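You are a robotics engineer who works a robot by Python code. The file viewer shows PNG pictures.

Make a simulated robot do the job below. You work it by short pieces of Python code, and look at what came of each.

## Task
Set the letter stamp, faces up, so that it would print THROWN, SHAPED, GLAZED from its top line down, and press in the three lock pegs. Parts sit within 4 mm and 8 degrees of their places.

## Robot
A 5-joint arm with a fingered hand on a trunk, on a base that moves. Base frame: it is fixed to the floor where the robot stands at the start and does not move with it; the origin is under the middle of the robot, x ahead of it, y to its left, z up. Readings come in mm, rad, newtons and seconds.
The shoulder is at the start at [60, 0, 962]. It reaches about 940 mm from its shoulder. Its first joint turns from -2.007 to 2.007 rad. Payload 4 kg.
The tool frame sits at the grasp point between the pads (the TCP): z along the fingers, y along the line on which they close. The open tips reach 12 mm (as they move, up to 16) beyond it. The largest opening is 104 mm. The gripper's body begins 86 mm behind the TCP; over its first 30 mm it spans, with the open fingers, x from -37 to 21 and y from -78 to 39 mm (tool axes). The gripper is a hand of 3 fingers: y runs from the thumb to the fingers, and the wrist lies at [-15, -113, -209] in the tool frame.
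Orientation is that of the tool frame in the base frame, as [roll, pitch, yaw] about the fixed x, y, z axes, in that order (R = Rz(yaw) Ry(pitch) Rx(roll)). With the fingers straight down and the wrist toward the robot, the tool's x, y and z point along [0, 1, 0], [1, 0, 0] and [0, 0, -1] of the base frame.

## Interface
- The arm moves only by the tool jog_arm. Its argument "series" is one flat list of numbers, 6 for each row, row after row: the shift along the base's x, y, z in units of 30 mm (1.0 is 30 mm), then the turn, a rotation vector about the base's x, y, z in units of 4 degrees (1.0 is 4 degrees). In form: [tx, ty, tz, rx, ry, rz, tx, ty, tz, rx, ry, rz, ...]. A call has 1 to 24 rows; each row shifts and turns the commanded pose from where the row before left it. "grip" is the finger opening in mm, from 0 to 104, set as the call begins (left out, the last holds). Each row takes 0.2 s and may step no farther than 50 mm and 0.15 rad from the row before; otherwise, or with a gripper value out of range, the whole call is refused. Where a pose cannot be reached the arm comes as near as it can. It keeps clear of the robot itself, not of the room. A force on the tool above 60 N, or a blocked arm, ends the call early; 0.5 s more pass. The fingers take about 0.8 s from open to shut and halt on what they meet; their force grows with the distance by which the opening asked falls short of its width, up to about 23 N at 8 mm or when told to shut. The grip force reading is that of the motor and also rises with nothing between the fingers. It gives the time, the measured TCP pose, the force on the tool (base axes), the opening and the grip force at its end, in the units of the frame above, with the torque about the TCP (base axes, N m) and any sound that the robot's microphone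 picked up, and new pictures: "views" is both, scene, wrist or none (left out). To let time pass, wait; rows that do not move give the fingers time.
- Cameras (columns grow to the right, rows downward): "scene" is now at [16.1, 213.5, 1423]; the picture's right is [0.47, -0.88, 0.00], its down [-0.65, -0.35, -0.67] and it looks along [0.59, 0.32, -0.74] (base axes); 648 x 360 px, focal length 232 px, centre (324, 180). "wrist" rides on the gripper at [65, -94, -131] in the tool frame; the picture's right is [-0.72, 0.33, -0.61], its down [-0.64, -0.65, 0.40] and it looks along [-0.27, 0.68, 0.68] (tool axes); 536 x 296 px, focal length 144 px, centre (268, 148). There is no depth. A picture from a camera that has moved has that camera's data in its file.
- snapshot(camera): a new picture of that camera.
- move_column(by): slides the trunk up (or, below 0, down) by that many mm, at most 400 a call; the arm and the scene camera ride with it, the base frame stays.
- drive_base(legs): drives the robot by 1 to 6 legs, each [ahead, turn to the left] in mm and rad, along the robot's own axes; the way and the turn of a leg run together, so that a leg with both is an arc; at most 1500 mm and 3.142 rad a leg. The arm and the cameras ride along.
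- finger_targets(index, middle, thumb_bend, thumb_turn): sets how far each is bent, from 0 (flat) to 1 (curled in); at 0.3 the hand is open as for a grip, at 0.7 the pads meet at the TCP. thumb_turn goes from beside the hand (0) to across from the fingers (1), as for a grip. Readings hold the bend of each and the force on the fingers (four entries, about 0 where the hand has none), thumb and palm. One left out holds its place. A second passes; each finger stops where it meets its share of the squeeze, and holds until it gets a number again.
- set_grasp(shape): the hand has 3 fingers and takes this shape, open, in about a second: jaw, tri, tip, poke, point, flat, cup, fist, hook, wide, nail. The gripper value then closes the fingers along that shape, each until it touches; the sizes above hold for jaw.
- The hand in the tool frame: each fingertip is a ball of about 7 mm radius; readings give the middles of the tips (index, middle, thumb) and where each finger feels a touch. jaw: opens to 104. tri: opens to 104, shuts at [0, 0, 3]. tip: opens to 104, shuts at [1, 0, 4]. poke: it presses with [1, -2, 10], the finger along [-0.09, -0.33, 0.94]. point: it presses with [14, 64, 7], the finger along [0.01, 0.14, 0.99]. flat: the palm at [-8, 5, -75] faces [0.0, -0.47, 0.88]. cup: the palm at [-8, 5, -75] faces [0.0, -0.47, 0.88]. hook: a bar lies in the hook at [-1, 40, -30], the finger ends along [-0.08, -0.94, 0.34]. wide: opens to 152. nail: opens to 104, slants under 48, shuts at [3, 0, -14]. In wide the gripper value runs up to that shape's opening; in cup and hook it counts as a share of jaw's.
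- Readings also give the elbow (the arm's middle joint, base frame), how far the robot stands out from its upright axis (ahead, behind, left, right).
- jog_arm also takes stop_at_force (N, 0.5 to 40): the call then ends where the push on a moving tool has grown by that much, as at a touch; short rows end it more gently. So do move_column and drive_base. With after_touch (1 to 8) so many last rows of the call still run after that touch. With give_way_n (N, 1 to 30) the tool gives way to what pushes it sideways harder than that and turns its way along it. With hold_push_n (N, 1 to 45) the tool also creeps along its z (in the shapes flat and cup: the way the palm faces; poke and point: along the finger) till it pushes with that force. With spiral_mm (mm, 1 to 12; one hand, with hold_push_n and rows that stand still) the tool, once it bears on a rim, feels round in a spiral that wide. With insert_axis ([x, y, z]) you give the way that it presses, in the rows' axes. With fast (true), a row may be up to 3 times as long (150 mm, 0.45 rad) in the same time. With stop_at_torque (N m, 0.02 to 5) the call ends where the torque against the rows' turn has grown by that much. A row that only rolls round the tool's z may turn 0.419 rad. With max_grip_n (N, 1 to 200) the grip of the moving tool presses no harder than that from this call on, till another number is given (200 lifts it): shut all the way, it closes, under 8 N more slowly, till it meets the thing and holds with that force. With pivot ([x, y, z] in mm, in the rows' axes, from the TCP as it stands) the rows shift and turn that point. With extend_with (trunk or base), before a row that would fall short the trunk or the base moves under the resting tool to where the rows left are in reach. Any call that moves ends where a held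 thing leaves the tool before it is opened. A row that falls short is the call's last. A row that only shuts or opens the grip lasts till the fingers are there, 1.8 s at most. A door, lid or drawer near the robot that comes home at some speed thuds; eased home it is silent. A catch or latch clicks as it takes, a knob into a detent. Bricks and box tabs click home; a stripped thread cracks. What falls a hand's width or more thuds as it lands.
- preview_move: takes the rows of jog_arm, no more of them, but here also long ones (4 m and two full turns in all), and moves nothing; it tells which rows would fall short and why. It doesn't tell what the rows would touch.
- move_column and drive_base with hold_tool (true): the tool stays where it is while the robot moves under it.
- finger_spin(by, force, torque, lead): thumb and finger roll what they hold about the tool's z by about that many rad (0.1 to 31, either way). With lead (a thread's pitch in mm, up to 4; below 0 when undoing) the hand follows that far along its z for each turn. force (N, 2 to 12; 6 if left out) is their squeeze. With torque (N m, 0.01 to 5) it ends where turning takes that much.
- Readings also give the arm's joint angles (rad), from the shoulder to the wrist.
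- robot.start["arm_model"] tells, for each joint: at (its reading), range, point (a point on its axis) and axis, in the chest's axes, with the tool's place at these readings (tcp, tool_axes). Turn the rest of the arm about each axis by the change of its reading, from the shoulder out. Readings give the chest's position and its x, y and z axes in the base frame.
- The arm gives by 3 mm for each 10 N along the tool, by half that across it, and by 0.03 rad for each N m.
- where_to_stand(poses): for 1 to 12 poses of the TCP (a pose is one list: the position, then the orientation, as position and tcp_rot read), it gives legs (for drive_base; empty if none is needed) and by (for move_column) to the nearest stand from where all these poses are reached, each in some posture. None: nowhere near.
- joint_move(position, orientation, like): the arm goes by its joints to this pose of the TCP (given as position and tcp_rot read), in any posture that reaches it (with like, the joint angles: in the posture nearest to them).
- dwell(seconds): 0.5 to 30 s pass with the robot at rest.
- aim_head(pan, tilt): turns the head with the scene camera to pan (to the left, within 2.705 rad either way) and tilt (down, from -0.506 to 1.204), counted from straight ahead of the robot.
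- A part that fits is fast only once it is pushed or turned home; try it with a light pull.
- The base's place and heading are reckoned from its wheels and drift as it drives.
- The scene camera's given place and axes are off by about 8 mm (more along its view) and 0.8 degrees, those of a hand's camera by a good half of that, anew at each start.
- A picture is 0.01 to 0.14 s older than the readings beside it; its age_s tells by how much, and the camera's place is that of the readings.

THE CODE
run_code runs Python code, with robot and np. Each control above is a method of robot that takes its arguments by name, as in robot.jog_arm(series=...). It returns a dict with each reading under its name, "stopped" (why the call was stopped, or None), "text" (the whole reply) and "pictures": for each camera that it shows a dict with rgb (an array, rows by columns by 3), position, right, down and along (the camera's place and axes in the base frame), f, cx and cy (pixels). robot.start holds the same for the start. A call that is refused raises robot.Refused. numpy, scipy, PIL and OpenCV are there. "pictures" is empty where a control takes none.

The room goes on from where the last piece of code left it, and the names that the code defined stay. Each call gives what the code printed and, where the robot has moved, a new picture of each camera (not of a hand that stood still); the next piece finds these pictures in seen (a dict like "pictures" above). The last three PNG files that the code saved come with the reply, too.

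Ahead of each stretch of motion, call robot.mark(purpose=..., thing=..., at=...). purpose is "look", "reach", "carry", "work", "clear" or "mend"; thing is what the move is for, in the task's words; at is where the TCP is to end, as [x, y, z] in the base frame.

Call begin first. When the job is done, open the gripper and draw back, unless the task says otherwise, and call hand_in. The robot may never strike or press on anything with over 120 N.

Request:
begin()

```text
The code runs in /workdir/runs/start0.
time_s: 0.0
position: [564.9, 6.4, 1018.5]
tcp_rot: [3.141, 0.01, 1.564]
wrist_force: [0.5, 0.0, 0.2]
moment: [-0.03, 0.0, 0.0]
width: 103.7
finger_force: 0.0
shape: jaw
bend: [0.3, 0.3, 0.3, 0.97]
finger forces: [0.1, 0.0, 0.1, 0.0, 0.0, 0.1]
fingertips: [[5.0, 57.2, 3.4], [-11.1, 59.5, 4.0], [-0.1, -59.5, 1.2]]
joint angles: [0.019, 0.012, 0.0, 1.866, 0.0, 0.616, -0.016]
elbow: [100.0, -2.1, 1300.0]
trunk travel left (down, up): [-475.0, 515.0]
robot x, y, heading: [-0.5, 0.4, -0.0]
stands out: [640.0, 286.0, 326.0, 326.0]
chest position: [-0.1, 0.2, 961.9]
chest axes: [[1.0, 0.0, 0.0], [0.0, 1.0, -0.0001], [0.0, 0.0001, 1.0]]
head pan, tilt: [0.49, 0.831]
at 0 s; pictures: scene, wrist
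```

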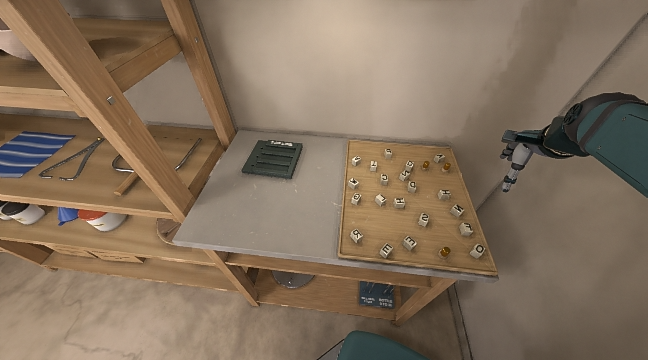

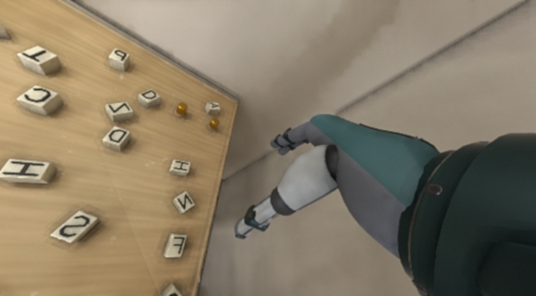

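```python
import numpy as np, cv2
from PIL import Image
s=robot.start
for k,v in s.items():
    if k!='pictures': print(k, v)
for c,p in s['pictures'].items():
    print(c,{k:v for k,v in p.items() if k!='rgb'}, p['rgb'].shape)
im=s['pictures']['scene']['rgb']
Image.fromarray(im[120:300,160:510]).resize((1400,720),Image.LANCZOS).save('a.png')
im=s['pictures']['wrist']['rgb']
Image.fromarray(im).resize((1608,888),Image.LANCZOS).save('b.png')
```

```text
stopped None
text time_s: 0.0
position: [564.9, 6.4, 1018.5]
tcp_rot: [3.141, 0.01, 1.564]
wrist_force: [0.5, 0.0, 0.2]
moment: [-0.03, 0.0, 0.0]
width: 103.7
finger_force: 0.0
shape: jaw
bend: [0.3, 0.3, 0.3, 0.97]
finger forces: [0.1, 0.0, 0.1, 0.0, 0.0, 0.1]
fingertips: [[5.0, 57.2, 3.4], [-11.1, 59.5, 4.0], [-0.1, -59.5, 1.2]]
joint angles: [0.019, 0.012, 0.0, 1.866, 0.0, 0.616, -0.016]
elbow: [100.0, -2.1, 1300.0]
trunk travel left (down, up): [-475.0, 515.0]
robot x, y, heading: [-0.5, 0.4, -0.0]
stands out: [640.0, 286.0, 326.0, 326.0]
chest position: [-0.1, 0.2, 961.9]
chest axes: [[1.0, 0.0, 0.0], [0.0, 1.0, -0.0001], [0.0, 0.0001, 1.0]]
head pan, tilt: [0.49, 0.831]
time_s 0.0
position [564.9, 6.4, 1018.5]
tcp_rot [3.141, 0.01, 1.564]
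wrist_force [0.5, 0.0, 0.2]
moment [-0.03, 0.0, 0.0]
width 103.7
finger_force 0.0
shape jaw
bend [0.3, 0.3, 0.3, 0.97]
finger forces [0.1, 0.0, 0.1, 0.0, 0.0, 0.1]
fingertips [[5.0, 57.2, 3.4], [-11.1, 59.5, 4.0], [-0.1, -59.5, 1.2]]
joint angles [0.019, 0.012, 0.0, 1.866, 0.0, 0.616, -0.016]
elbow [100.0, -2.1, 1300.0]
trunk travel left (down, up) [-475.0, 515.0]
robot x, y, heading [-0.5, 0.4, -0.0]
stands out [640.0, 286.0, 326.0, 326.0]
chest position [-0.1, 0.2, 961.9]
chest axes [[1.0, 0.0, 0.0], [0.0, 1.0, -0.0001], [0.0, 0.0001, 1.0]]
head pan, tilt [0.49, 0.831]
arm_model {'at': [0.0192, 0.01257, 0.0, 1.86663, 0.0, 0.61662, -0.01571], 'range': [[-1.95477, 1.95477], [-0.31416, 2.70526], [0.0, 0.0], [0.03491, 2.56563], [0.0, 0.0], [-2.00713, 2.00713], [-3.00197, 3.00197]], 'point': [[60.0, -0.1, -99.9], [60.0, -0.1, 0.1], [61.3, -0.1, 101.9], [101.6, -0.9, 338.9], [221.1, -3.2, 340.1], [450.8, -7.6, 266.9], [492.9, -8.4, 211.0]], 'axis': [[0.0, 0.0001, -1.0], [0.0192, 0.9998, 0.0001], [0.0, 0.0, 0.0], [0.0192, 0.9998, 0.0001], [0.0, 0.0, 0.0], [0.0192, 0.9998, 0.0001], [0.6017, -0.0115, -0.7987]], 'slides': [False, False, False, False, False, False, False], 'tcp': [564.3, 4.8, 57.5], 'tool_axes': [[0.0067, 0.9999, -0.0094], [1.0, -0.0067, -0.0001], [-0.0002, -0.0094, -1.0]]}
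scene {'position': array([  16.1,  213.5, 1423. ]), 'right': array([ 4.704e-01, -8.825e-01,  1.000e-04]), 'down': array([-0.6522, -0.3477, -0.6736]), 'along': array([ 0.5945,  0.3168, -0.7391]), 'f': 231.8, 'cx': 324.0, 'cy': 180.0, 'age_s': 0.02} (360, 648, 3)
wrist {'position': array([ 471.9,   72. , 1151. ]), 'right': array([ 0.321 , -0.7166,  0.6191]), 'down': array([-0.6593, -0.6384, -0.3972]), 'along': array([ 0.6799, -0.2807, -0.6774]), 'f': 144.2, 'cx': 268.0, 'cy': 148.0, 'age_s': 0.035} (296, 536, 3)
at 0 s; pictures: a.png, b.png
```

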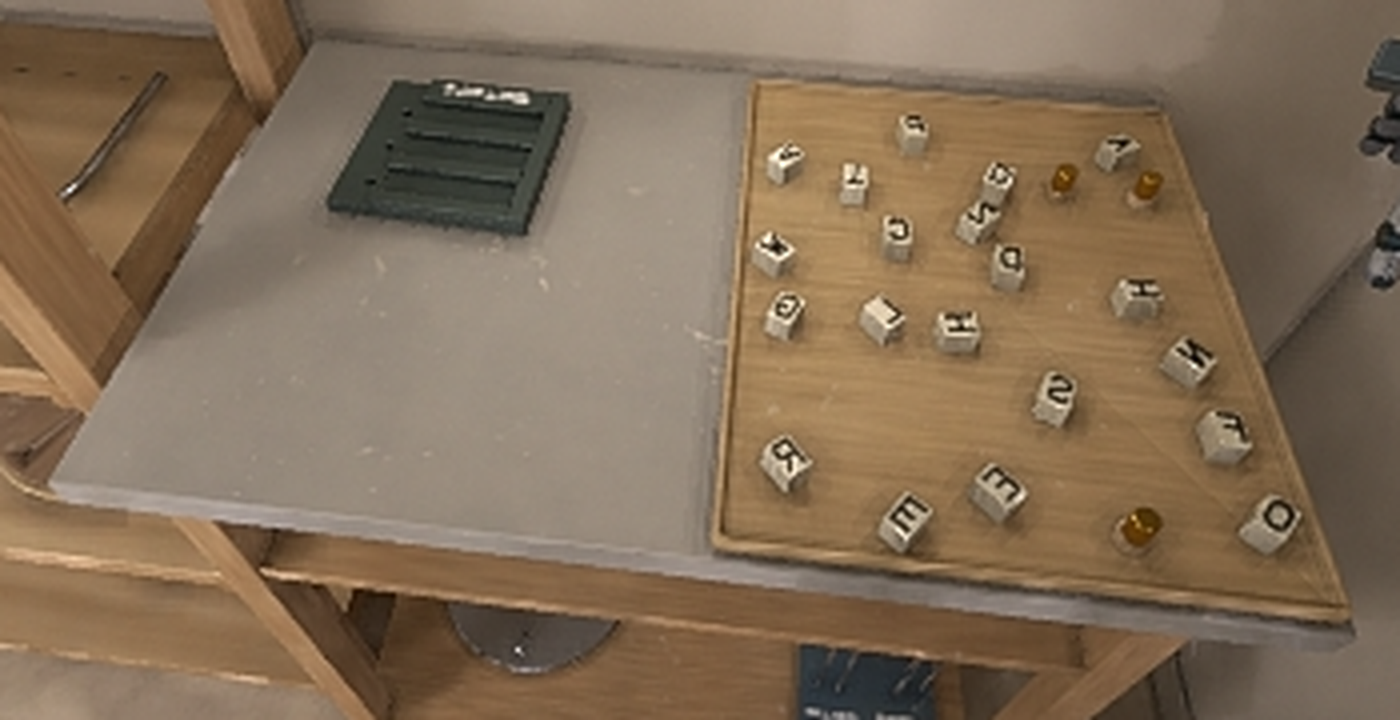

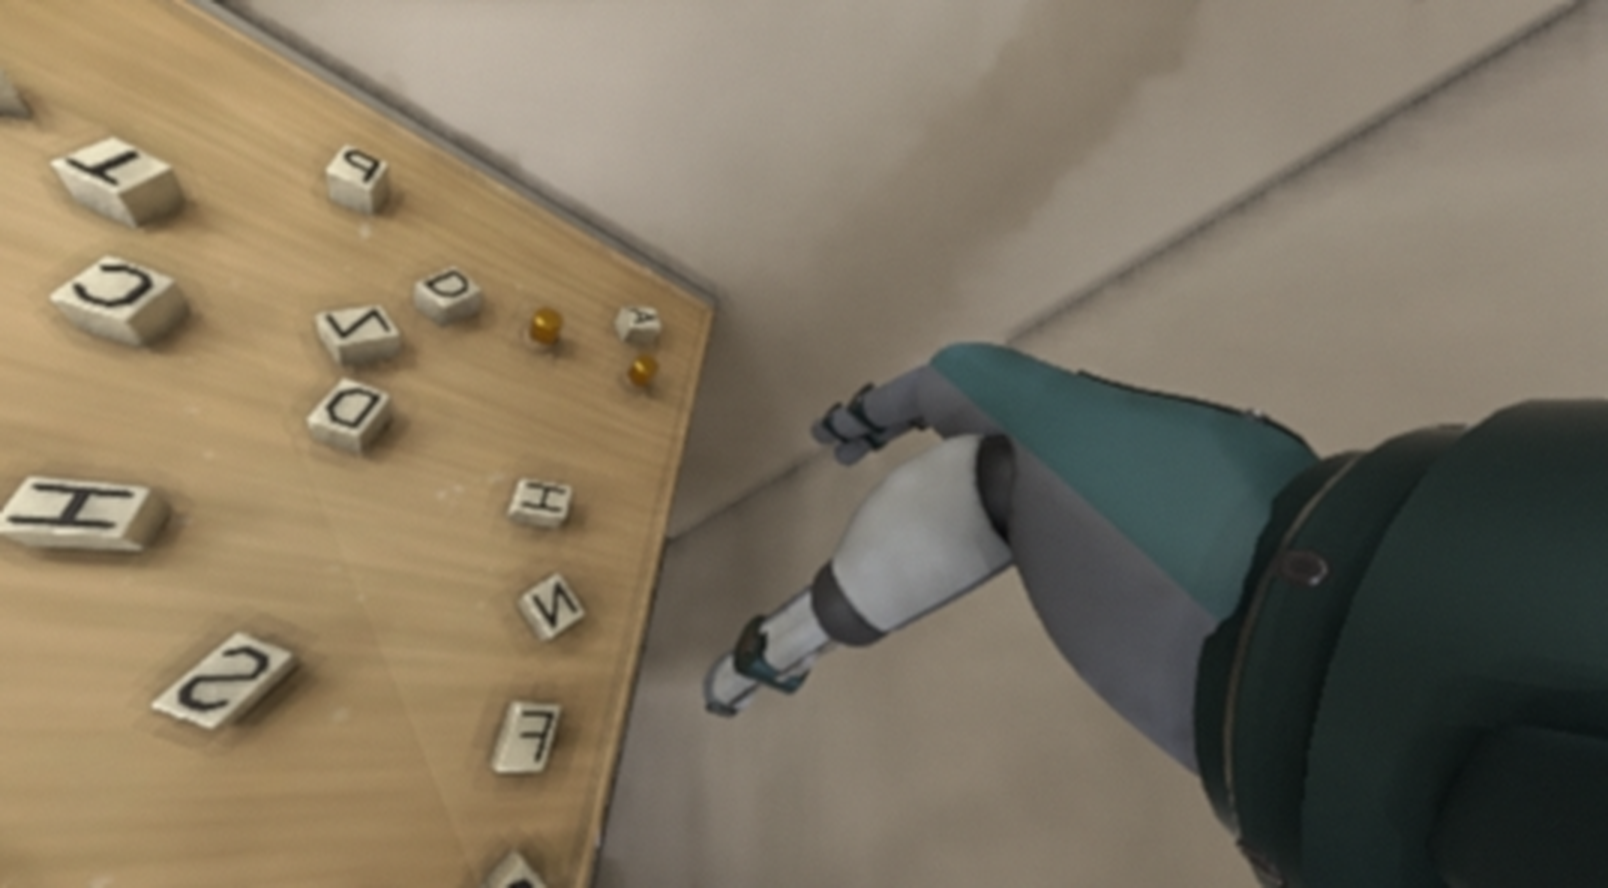

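```python
def ray(p,u,v):
    d=np.array(p['along'])+np.array(p['right'])*(u-p['cx'])/p['f']+np.array(p['down'])*(v-p['cy'])/p['f']
    return np.array(p['position'],float), d/np.linalg.norm(d)
def tri(rays):
    A=np.zeros((3,3));b=np.zeros(3)
    for o,d in rays:
        M=np.eye(3)-np.outer(d,d);A+=M;b+=M@o
    x=np.linalg.solve(A,b)
    return x,[np.linalg.norm(np.cross(x-o,d)) for o,d in rays]
def onz(p,u,v,z):
    o,d=ray(p,u,v);return o+d*(z-o[2])/d[2]
def proj(p,X):
    X=np.asarray(X,float)-np.array(p['position'])
    z=X@np.array(p['along'])
    return np.stack([p['cx']+p['f']*(X@np.array(p['right']))/z,p['cy']+p['f']*(X@np.array(p['down']))/z],-1)
S0=s['pictures']['scene'];W0=s['pictures']['wrist']
sc=dict(P=(912,122),T=(853,174),C=(897,229),Z=(980,213),D1=(1000,174),D2=(1010,257),H1=(960,323),S=(1057,389),H2=(1142,290),N=(1193,354),F=(1230,425),A=(1122,146),p1=(1065,175),p2=(1150,183))
wr=dict(P=(360,163),T=(103,165),C=(108,287),Z=(357,324),D1=(447,283),D2=(352,405),H1=(72,506),S=(225,680),H2=(543,496),N=(553,603),F=(531,731),A=(641,316),p1=(545,322),p2=(643,368))
for k in sc:
    x,e=tri([ray(S0,160+sc[k][0]/4,120+sc[k][1]/4),ray(W0,wr[k][0]/3,wr[k][1]/3)])
    print(k,x.round(1),np.round(e,1))
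```

```text
P [684.7 308.3 873.4] [7.3 7.3]
T [591.  329.8 877.1] [8.2 8.2]
C [548.6 276.8 877.7] [7.2 7.2]
Z [597.4 222.8 877.9] [7.1 7.1]
D1 [650.5 221.  878.7] [6.2 6.2]
D2 [561.4 189.3 879.1] [6.8 6.8]
H1 [481.1 206.2 879. ] [6. 6.]
S [457.  130.2 880.2] [6.6 6.6]
H2 [573.   94.8 884.3] [5.1 5.1]
N [529.5  54.1 885.5] [4.6 4.6]
F [480.5  25.7 886. ] [3.9 3.9]
A [736.3 136.8 879.1] [5.2 5.2]
p1 [672.3 172.1 880.9] [6.4 6.4]
p2 [691.4 107.9 885.5] [6.1 6.1]
at 0 s; pictures: none, as the robot has not moved
```

```python
def rect(p,x0,x1,y0,y1,z,sc=2.0,grid=50,img=None,R=None):
    # top view: up = +x, left = +y
    W=int((y1-y0)*sc);H=int((x1-x0)*sc)
    xs=x1-(np.arange(H)+.5)/sc; ys=y1-(np.arange(W)+.5)/sc
    X,Y=np.meshgrid(xs,ys,indexing='ij')
    P=np.stack([X,Y,np.full_like(X,z)],-1)
    uv=proj(p,P)-0.5
    im=cv2.remap(p['rgb'] if img is None else img,uv[...,0].astype(np.float32),uv[...,1].astype(np.float32),cv2.INTER_CUBIC)
    im=np.ascontiguousarray(im)
    if grid:
        for x in np.arange(np.ceil(x0/grid)*grid,x1,grid):
            r=int((x1-x)*sc);cv2.line(im,(0,r),(12,r),(255,0,0),1);cv2.putText(im,str(int(x)),(14,r+4),0,0.4,(255,0,0),1)
            for y in np.arange(np.ceil(y0/grid)*grid,y1,grid):
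                cv2.circle(im,(int((y1-y)*sc),r),1,(0,0,255),-1)
        for y in np.arange(np.ceil(y0/grid)*grid,y1,grid):
            c=int((y1-y)*sc);cv2.line(im,(c,0),(c,12),(255,0,0),1);cv2.putText(im,str(int(y)),(c-12,24),0,0.4,(255,0,0),1)
    return im
Image.fromarray(rect(S0,0,900,-150,950,855,1.3)).save('a.png')
Image.fromarray(rect(S0,200,800,-100,500,878,2)).save('b.png')
```

```text
at 0 s; pictures: a.png, b.png
```

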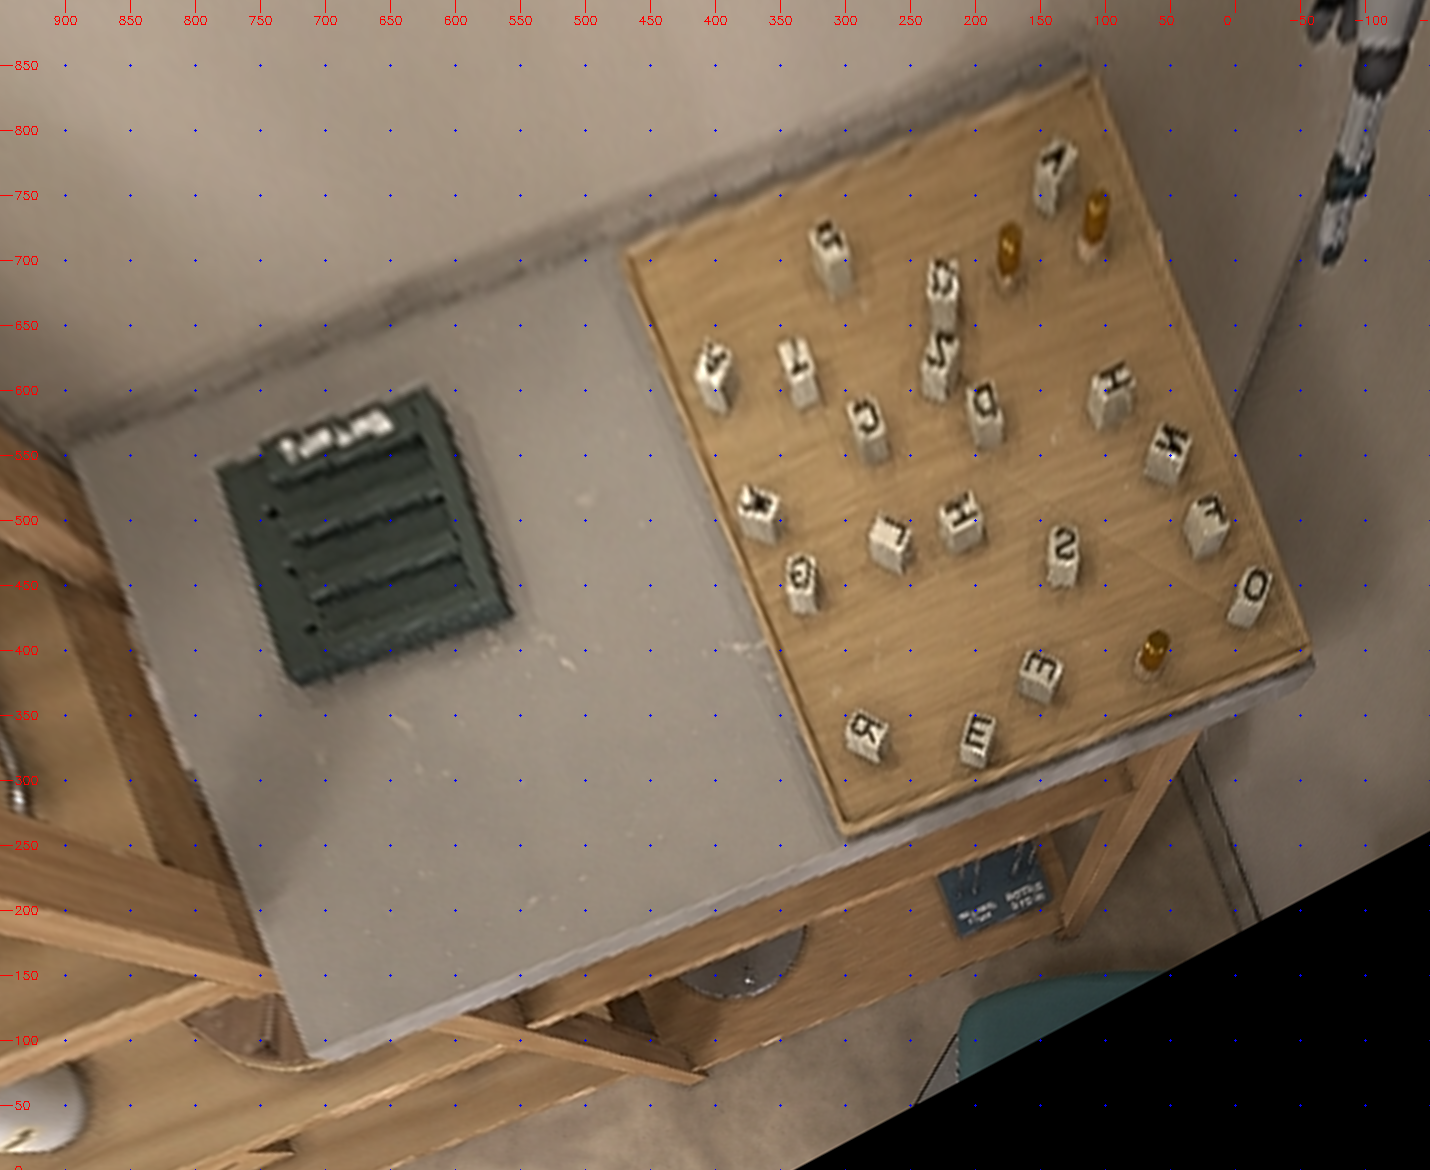

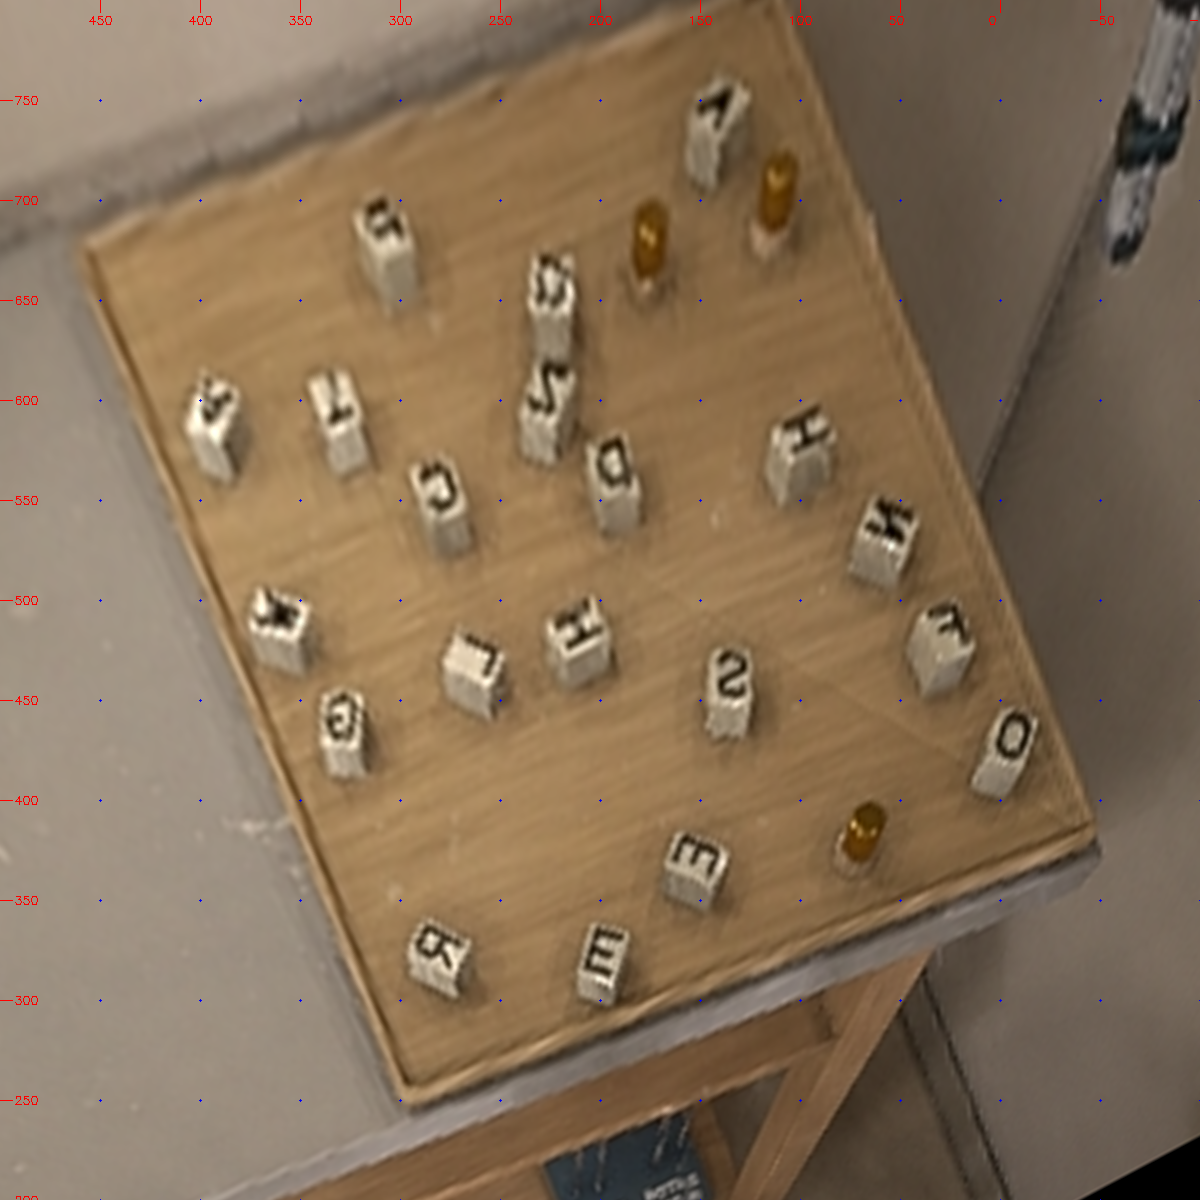

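```python
Image.fromarray(rect(W0,400,800,-30,400,880,3)).save('a.png')
ims=[robot.snapshot(camera='scene') for i in range(2)]
print(ims[0].keys())
print(ims[0]['text'])
```

```text
dict_keys(['stopped', 'text', 'taken', 'pictures'])
taken
at 0 s; pictures: a.png
```

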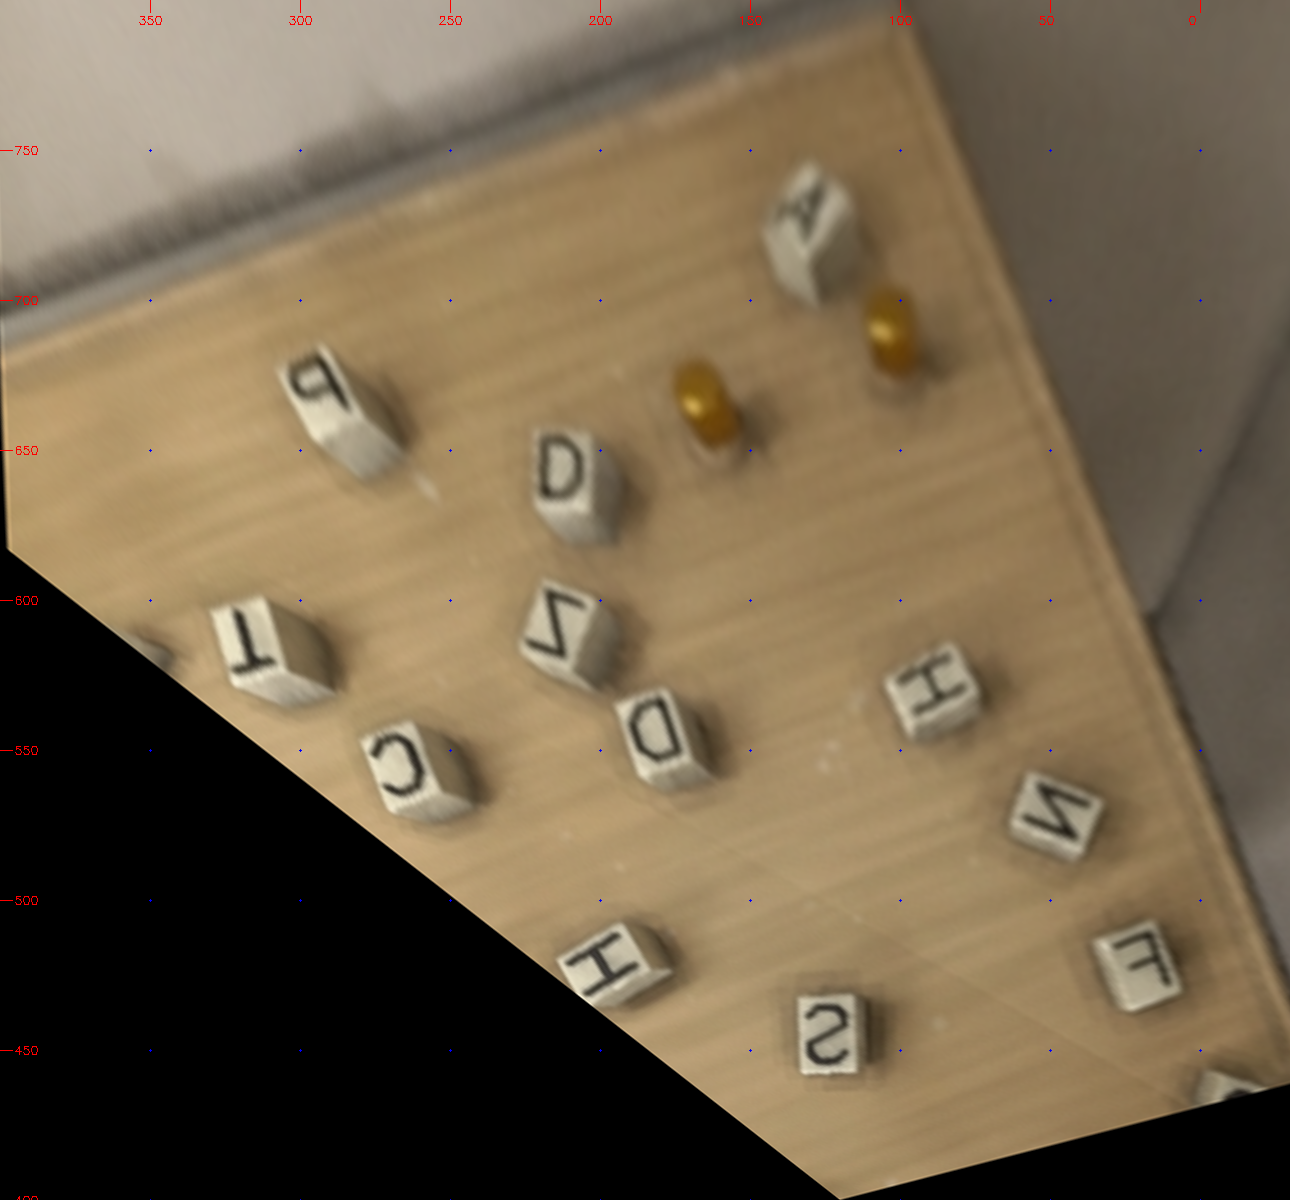

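```python
import time
for uv in [(450,290),(470,358),(395,325),(255,305),(50,270),(130,282),(235,293)]:
    print(uv,onz(S0,*uv,0).round())
robot.mark(purpose='look',thing='free floor beside the table',at=[565,6,1018])
r=robot.aim_head(pan=1.9,tilt=0.9)
S1=r['pictures']['scene']
print(r['text'])
print({k:v for k,v in S1.items() if k!='rgb'})
Image.fromarray(S1['rgb']).resize((1296,720),Image.LANCZOS).save('a.png')
```

```text
(450, 290) [ 743. -227.    0.]
(470, 358) [ 458. -360.    0.]
(395, 325) [422.   4.   0.]
(255, 305) [149. 720.   0.]
(50, 270) [-289. 1955.    0.]
(130, 282) [-102. 1453.    0.]
(235, 293) [144. 862.   0.]
time_s: 1.9
position: [564.9, 6.4, 1018.5]
tcp_rot: [3.141, 0.01, 1.564]
wrist_force: [0.3, -0.5, -0.1]
moment: [0.0, 0.0, -0.01]
width: 103.7
finger_force: 0.2
shape: jaw
bend: [0.3, 0.3, 0.3, 0.97]
finger forces: [0.1, 0.0, 0.0, 0.0, 0.0, 0.1]
fingertips: [[5.0, 57.2, 3.4], [-11.1, 59.5, 4.0], [-0.1, -59.5, 1.2]]
joint angles: [0.019, 0.012, 0.0, 1.866, 0.0, 0.616, -0.016]
elbow: [100.0, -2.1, 1300.0]
trunk travel left (down, up): [-475.0, 515.0]
robot x, y, heading: [-0.5, 0.4, -0.0]
stands out: [640.0, 286.0, 326.0, 326.0]
chest position: [-0.1, 0.2, 961.9]
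chest axes: [[1.0, 0.0, 0.0], [0.0, 1.0, -0.0001], [0.0, 0.0001, 1.0]]
head pan, tilt: [1.899, 0.901]
{'position': array([ -86.3,  250.6, 1417.2]), 'right': array([0.9469, 0.3216, 0.    ]), 'down': array([ 0.2519, -0.7416, -0.6217]), 'along': array([-0.2   ,  0.5887, -0.7832]), 'f': 231.8, 'cx': 324.0, 'cy': 180.0, 'age_s': 0.021}
at 2 s; pictures: scene, wrist, a.png
```

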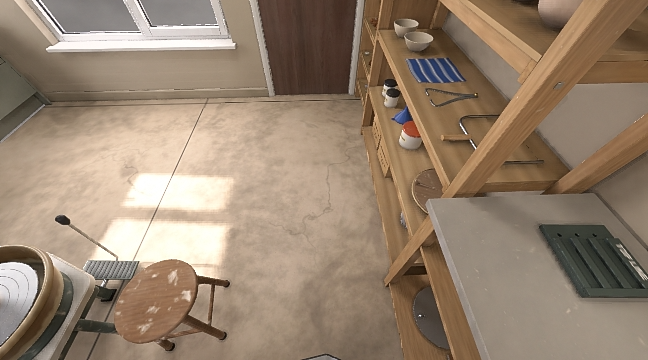

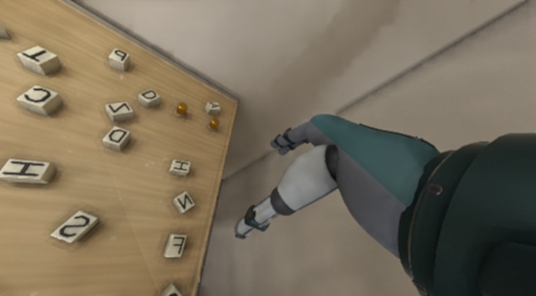

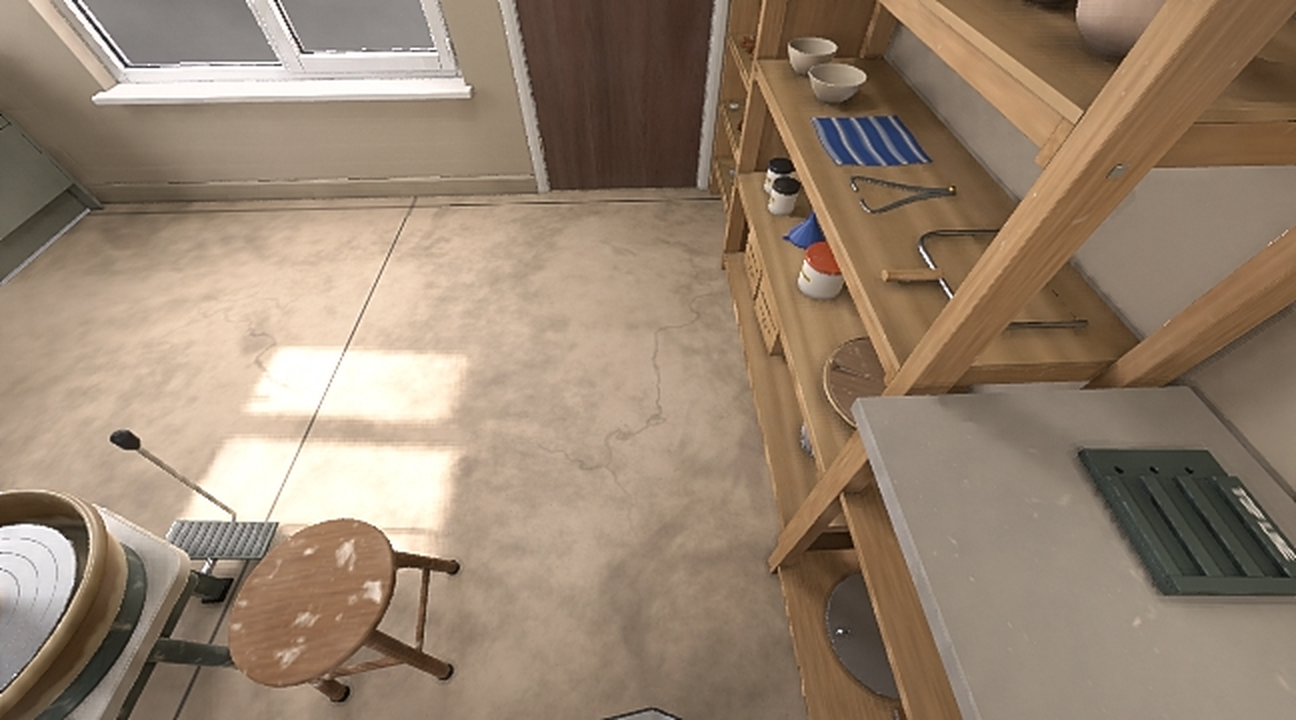

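```python
for uv in [(455/2,567/2),(445/2,672/2),(338/2,693/2),(775/2,570/2),(725/2,268/2)]:
    print(uv,onz(S1,*uv,0).round())
r=robot.aim_head(pan=-1.7,tilt=0.85)
S2=r['pictures']['scene']
print({k:v for k,v in S2.items() if k!='rgb'})
Image.fromarray(S2['rgb']).resize((1296,720),Image.LANCZOS).save('a.png')
Image.fromarray(rect(S1,350,620,540,820,865,4)).save('b.png')
```

```text
(227.5, 283.5) [-730.  416.    0.]
(222.5, 336.0) [-611.  190.    0.]
(169.0, 346.5) [-838.   67.    0.]
(387.5, 285.0) [145. 704.   0.]
(362.5, 134.0) [-285. 1946.    0.]
{'position': array([ -70.8,   88.5, 1421.5]), 'right': array([-0.9918,  0.1277,  0.    ]), 'down': array([ 0.0958,  0.7443, -0.661 ]), 'along': array([-0.0844, -0.6556, -0.7504]), 'f': 231.8, 'cx': 324.0, 'cy': 180.0, 'age_s': 0.046}
at 5 s; pictures: scene, wrist, a.png, b.png
```

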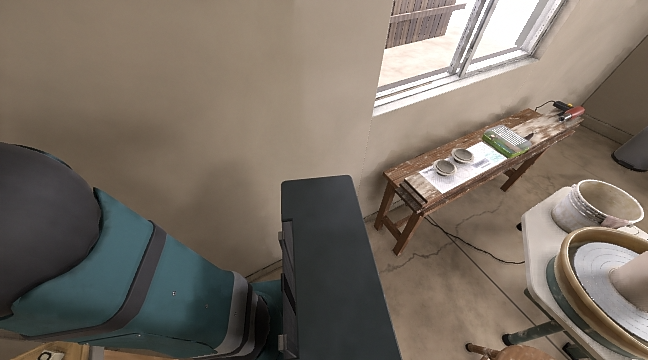

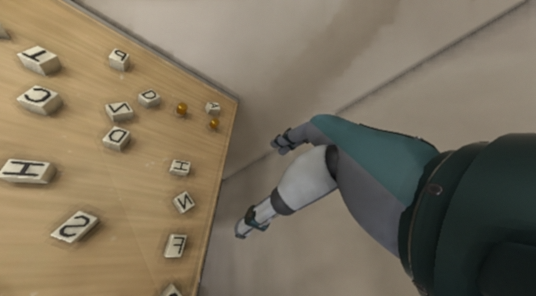

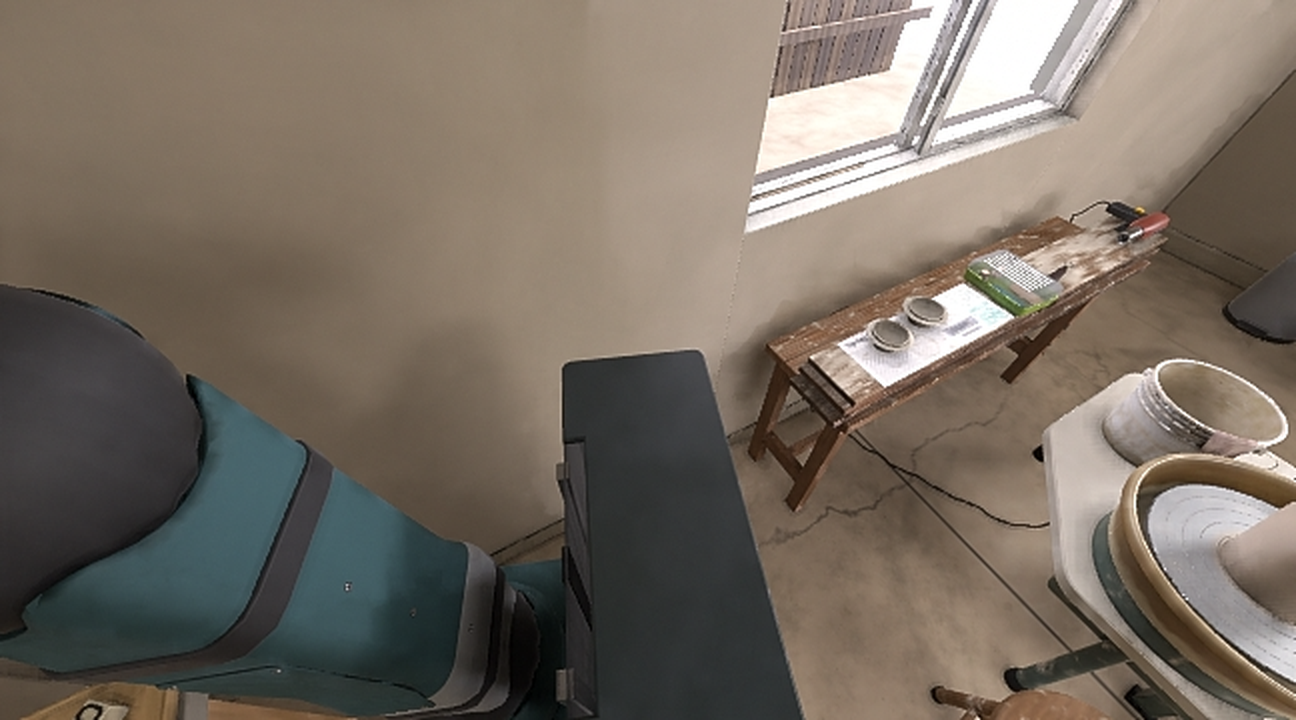

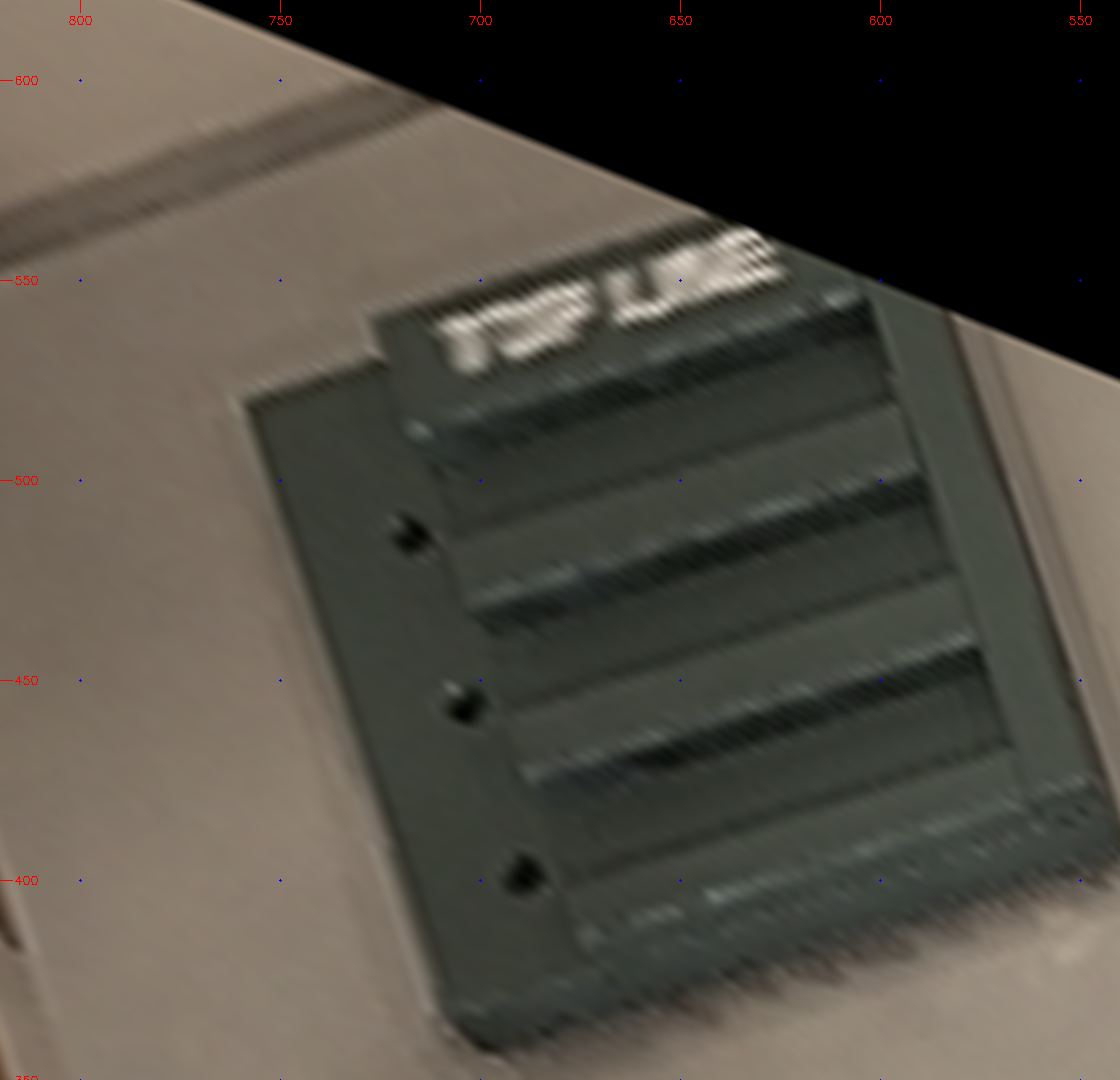

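```python
r=robot.aim_head(pan=1.3,tilt=1.204)
S3=r['pictures']['scene']
print({k:v for k,v in S3.items() if k!='rgb'})
Image.fromarray(S3['rgb']).resize((1296,720),Image.LANCZOS).save('a.png')
for uv in [(752,458),(795,510),(937,692),(1012,680),(1040,455),(492,560),(560,525),(728,440)]:
    print(uv,onz(S2,uv[0]/2,uv[1]/2,0).round())
```

```text
{'position': array([ -44. ,  230.4, 1395.7]), 'right': array([ 0.9636, -0.2673,  0.    ]), 'down': array([-0.2493, -0.8986, -0.3612]), 'along': array([ 0.0966,  0.348 , -0.9325]), 'f': 231.8, 'cx': 324.0, 'cy': 180.0, 'age_s': 0.037}
(752, 458) [-529. -661.    0.]
(795, 510) [-613. -463.    0.]
(937, 692) [-807.   39.    0.]
(1012, 680) [-1010.    40.     0.]
(1040, 455) [-1520.  -546.     0.]
(492, 560) [ 328. -430.    0.]
(560, 525) [ 128. -510.    0.]
(728, 440) [-464. -742.    0.]
at 8 s; pictures: scene, wrist, a.png
```

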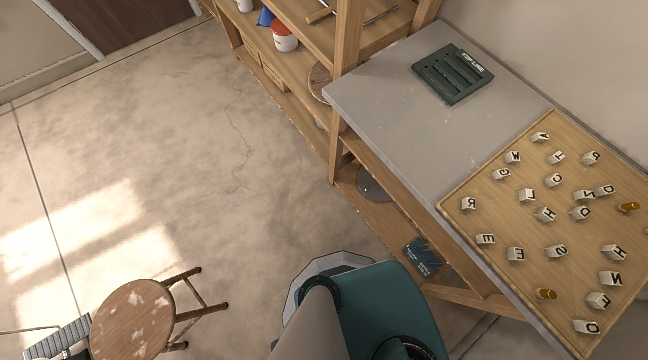

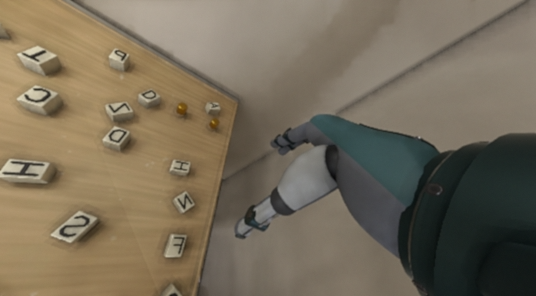

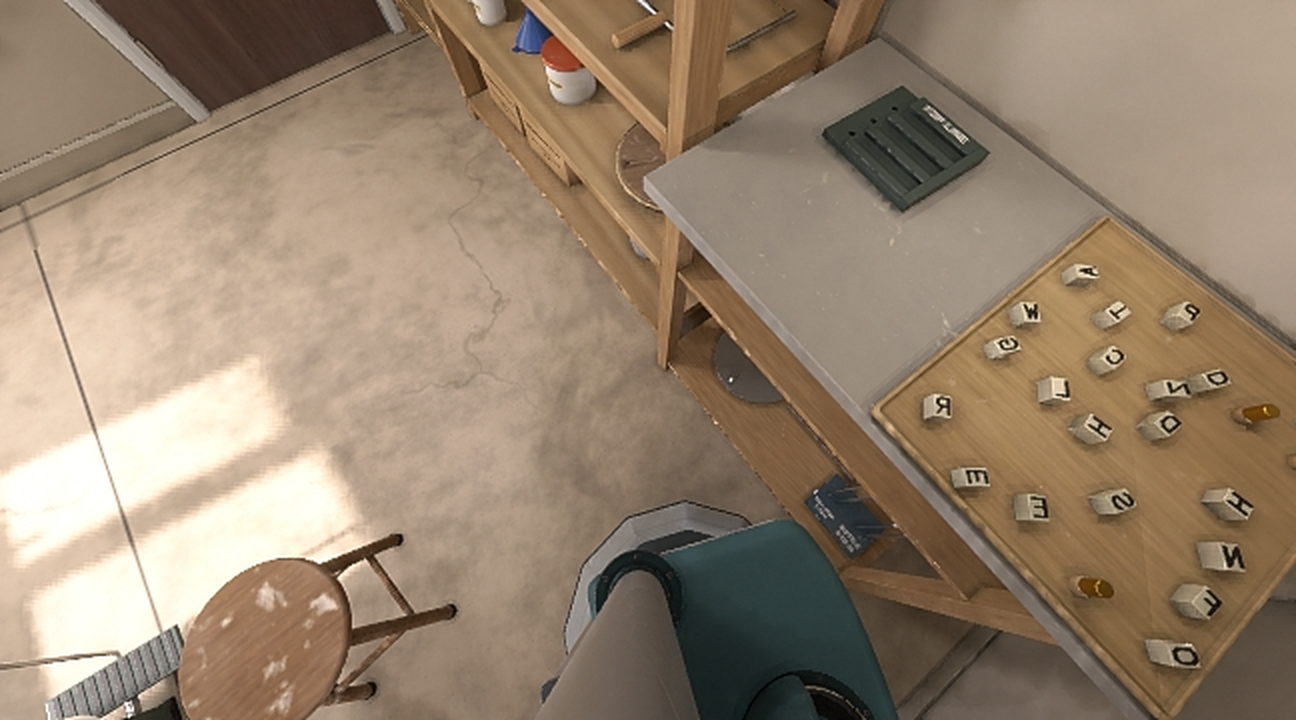

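```python
for z in [50,150,250,350]:
    print(z,[ (onz(S3,u/2,v/2,z)[:2].round().tolist(), round(np.linalg.norm(onz(S3,u/2,v/2,z)[:2]))) for u,v in [(685,502),(628,520),(585,562),(565,625),(745,518)]])
for z in [300,400,500,600,700,800]:
    print(z,[ (onz(S3,u/2,v/2,z)[:2].round().tolist()) for u,v in [(665,553),(785,520),(820,545),(860,620),(895,715)]], [onz(S0,u,v,z)[:2].round().tolist() for u,v in [(352,331),(340,345),(390,338),(425,358)]])
# table corners
for p,pts in [(S0,[(160+50/4,120+486/4),(160+318/4,120+40/4),(160+1355/4,120+628/4)]),(S3,[(644/2,177/2),(882/2,38/2)]),(S1,[(853/2,399/2),(1187/2,386/2)])]:
    print([onz(p,u,v,850).round() for u,v in pts])
print(onz(S3,663/2,368/2,0),onz(S3,845/2,572/2,0),onz(S3,400/2,540/2,0),onz(S3,452/2,611/2,0),onz(S3,372/2,690/2,0))
print(tri([ray(S0,160+50/4,120+486/4),ray(S3,644/2,177/2),ray(S1,853/2,399/2)]))
```

```text
50 [([81.0, 297.0], 308), ([-83.0, 293.0], 305), ([-221.0, 221.0], 313), ([-302.0, 91.0], 316), ([228.0, 212.0], 311)]
150 [([72.0, 292.0], 301), ([-81.0, 289.0], 300), ([-207.0, 222.0], 304), ([-283.0, 102.0], 301), ([208.0, 214.0], 298)]
250 [([63.0, 287.0], 294), ([-78.0, 284.0], 294), ([-194.0, 223.0], 296), ([-264.0, 112.0], 286), ([187.0, 215.0], 285)]
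350 [([53.0, 282.0], 287), ([-75.0, 279.0], 289), ([-181.0, 223.0], 288), ([-245.0, 122.0], 273), ([167.0, 216.0], 273)]
300 [[-16.0, 194.0], [262.0, 188.0], [317.0, 119.0], [340.0, -38.0], [336.0, -207.0]] [[232.0, 198.0], [166.0, 221.0], [282.0, 53.0], [283.0, -86.0]]
400 [[-18.0, 197.0], [234.0, 192.0], [284.0, 129.0], [305.0, -14.0], [301.0, -167.0]] [[213.0, 199.0], [153.0, 221.0], [258.0, 67.0], [259.0, -59.0]]
500 [[-21.0, 201.0], [206.0, 196.0], [251.0, 139.0], [270.0, 11.0], [266.0, -127.0]] [[194.0, 201.0], [139.0, 220.0], [235.0, 81.0], [236.0, -32.0]]
600 [[-23.0, 204.0], [178.0, 199.0], [218.0, 149.0], [235.0, 35.0], [232.0, -87.0]] [[174.0, 202.0], [126.0, 219.0], [211.0, 96.0], [212.0, -6.0]]
700 [[-26.0, 207.0], [150.0, 203.0], [185.0, 159.0], [200.0, 60.0], [197.0, -47.0]] [[155.0, 203.0], [113.0, 218.0], [187.0, 110.0], [188.0, 21.0]]
800 [[-29.0, 211.0], [122.0, 207.0], [152.0, 170.0], [165.0, 84.0], [162.0, -7.0]] [[136.0, 205.0], [99.0, 218.0], [164.0, 124.0], [164.0, 48.0]]
[array([ 87., 714., 850.]), array([560., 902., 850.]), array([396., -64., 850.])]
[array([ 85., 717., 850.]), array([561., 901., 850.])]
[array([ 77., 704., 850.]), array([548., 889., 850.])]
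[139.58267861 711.88979484   0.        ] [454.51366183   5.97042279   0.        ] [-714.91263611  415.27384786    0.        ] [-595.52488162  198.8413842     0.        ] [-811.91892154   74.93682159    0.        ]
(array([ 87.81139522, 730.52719332, 828.0317349 ]), [np.float64(2.722265664169469), np.float64(5.113480502669775), np.float64(7.582463623605965)])
at 8 s; pictures: none, as the robot has not moved
```

```python
TA=np.radians(21.6)
def Rz(a): return np.array([[np.cos(a),-np.sin(a),0],[np.sin(a),np.cos(a),0],[0,0,1]])
def Rx(a): return np.array([[1,0,0],[0,np.cos(a),-np.sin(a)],[0,np.sin(a),np.cos(a)]])
def Ry(a): return np.array([[np.cos(a),0,np.sin(a)],[0,1,0],[-np.sin(a),0,np.cos(a)]])
def camT(p,R=None,t=None):
    # express camera in another frame: X' = R X + t
    if R is None: R=Rz(-TA)
    if t is None: t=np.zeros(3)
    q=dict(p);q['position']=R@np.array(p['position'])+t
    for k in ['right','down','along']: q[k]=R@np.array(p[k])
    return q
Image.fromarray(rect(camT(S3),330,830,-200,220,878,2.6)).save('a.png')
Image.fromarray(rect(camT(S0),330,830,-200,220,878,2.6)).save('b.png')
Image.fromarray(rect(camT(W0),400,780,-200,160,880,3.5)).save('c.png')
```

```text
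at 8 s; pictures: a.png, b.png, c.png
```

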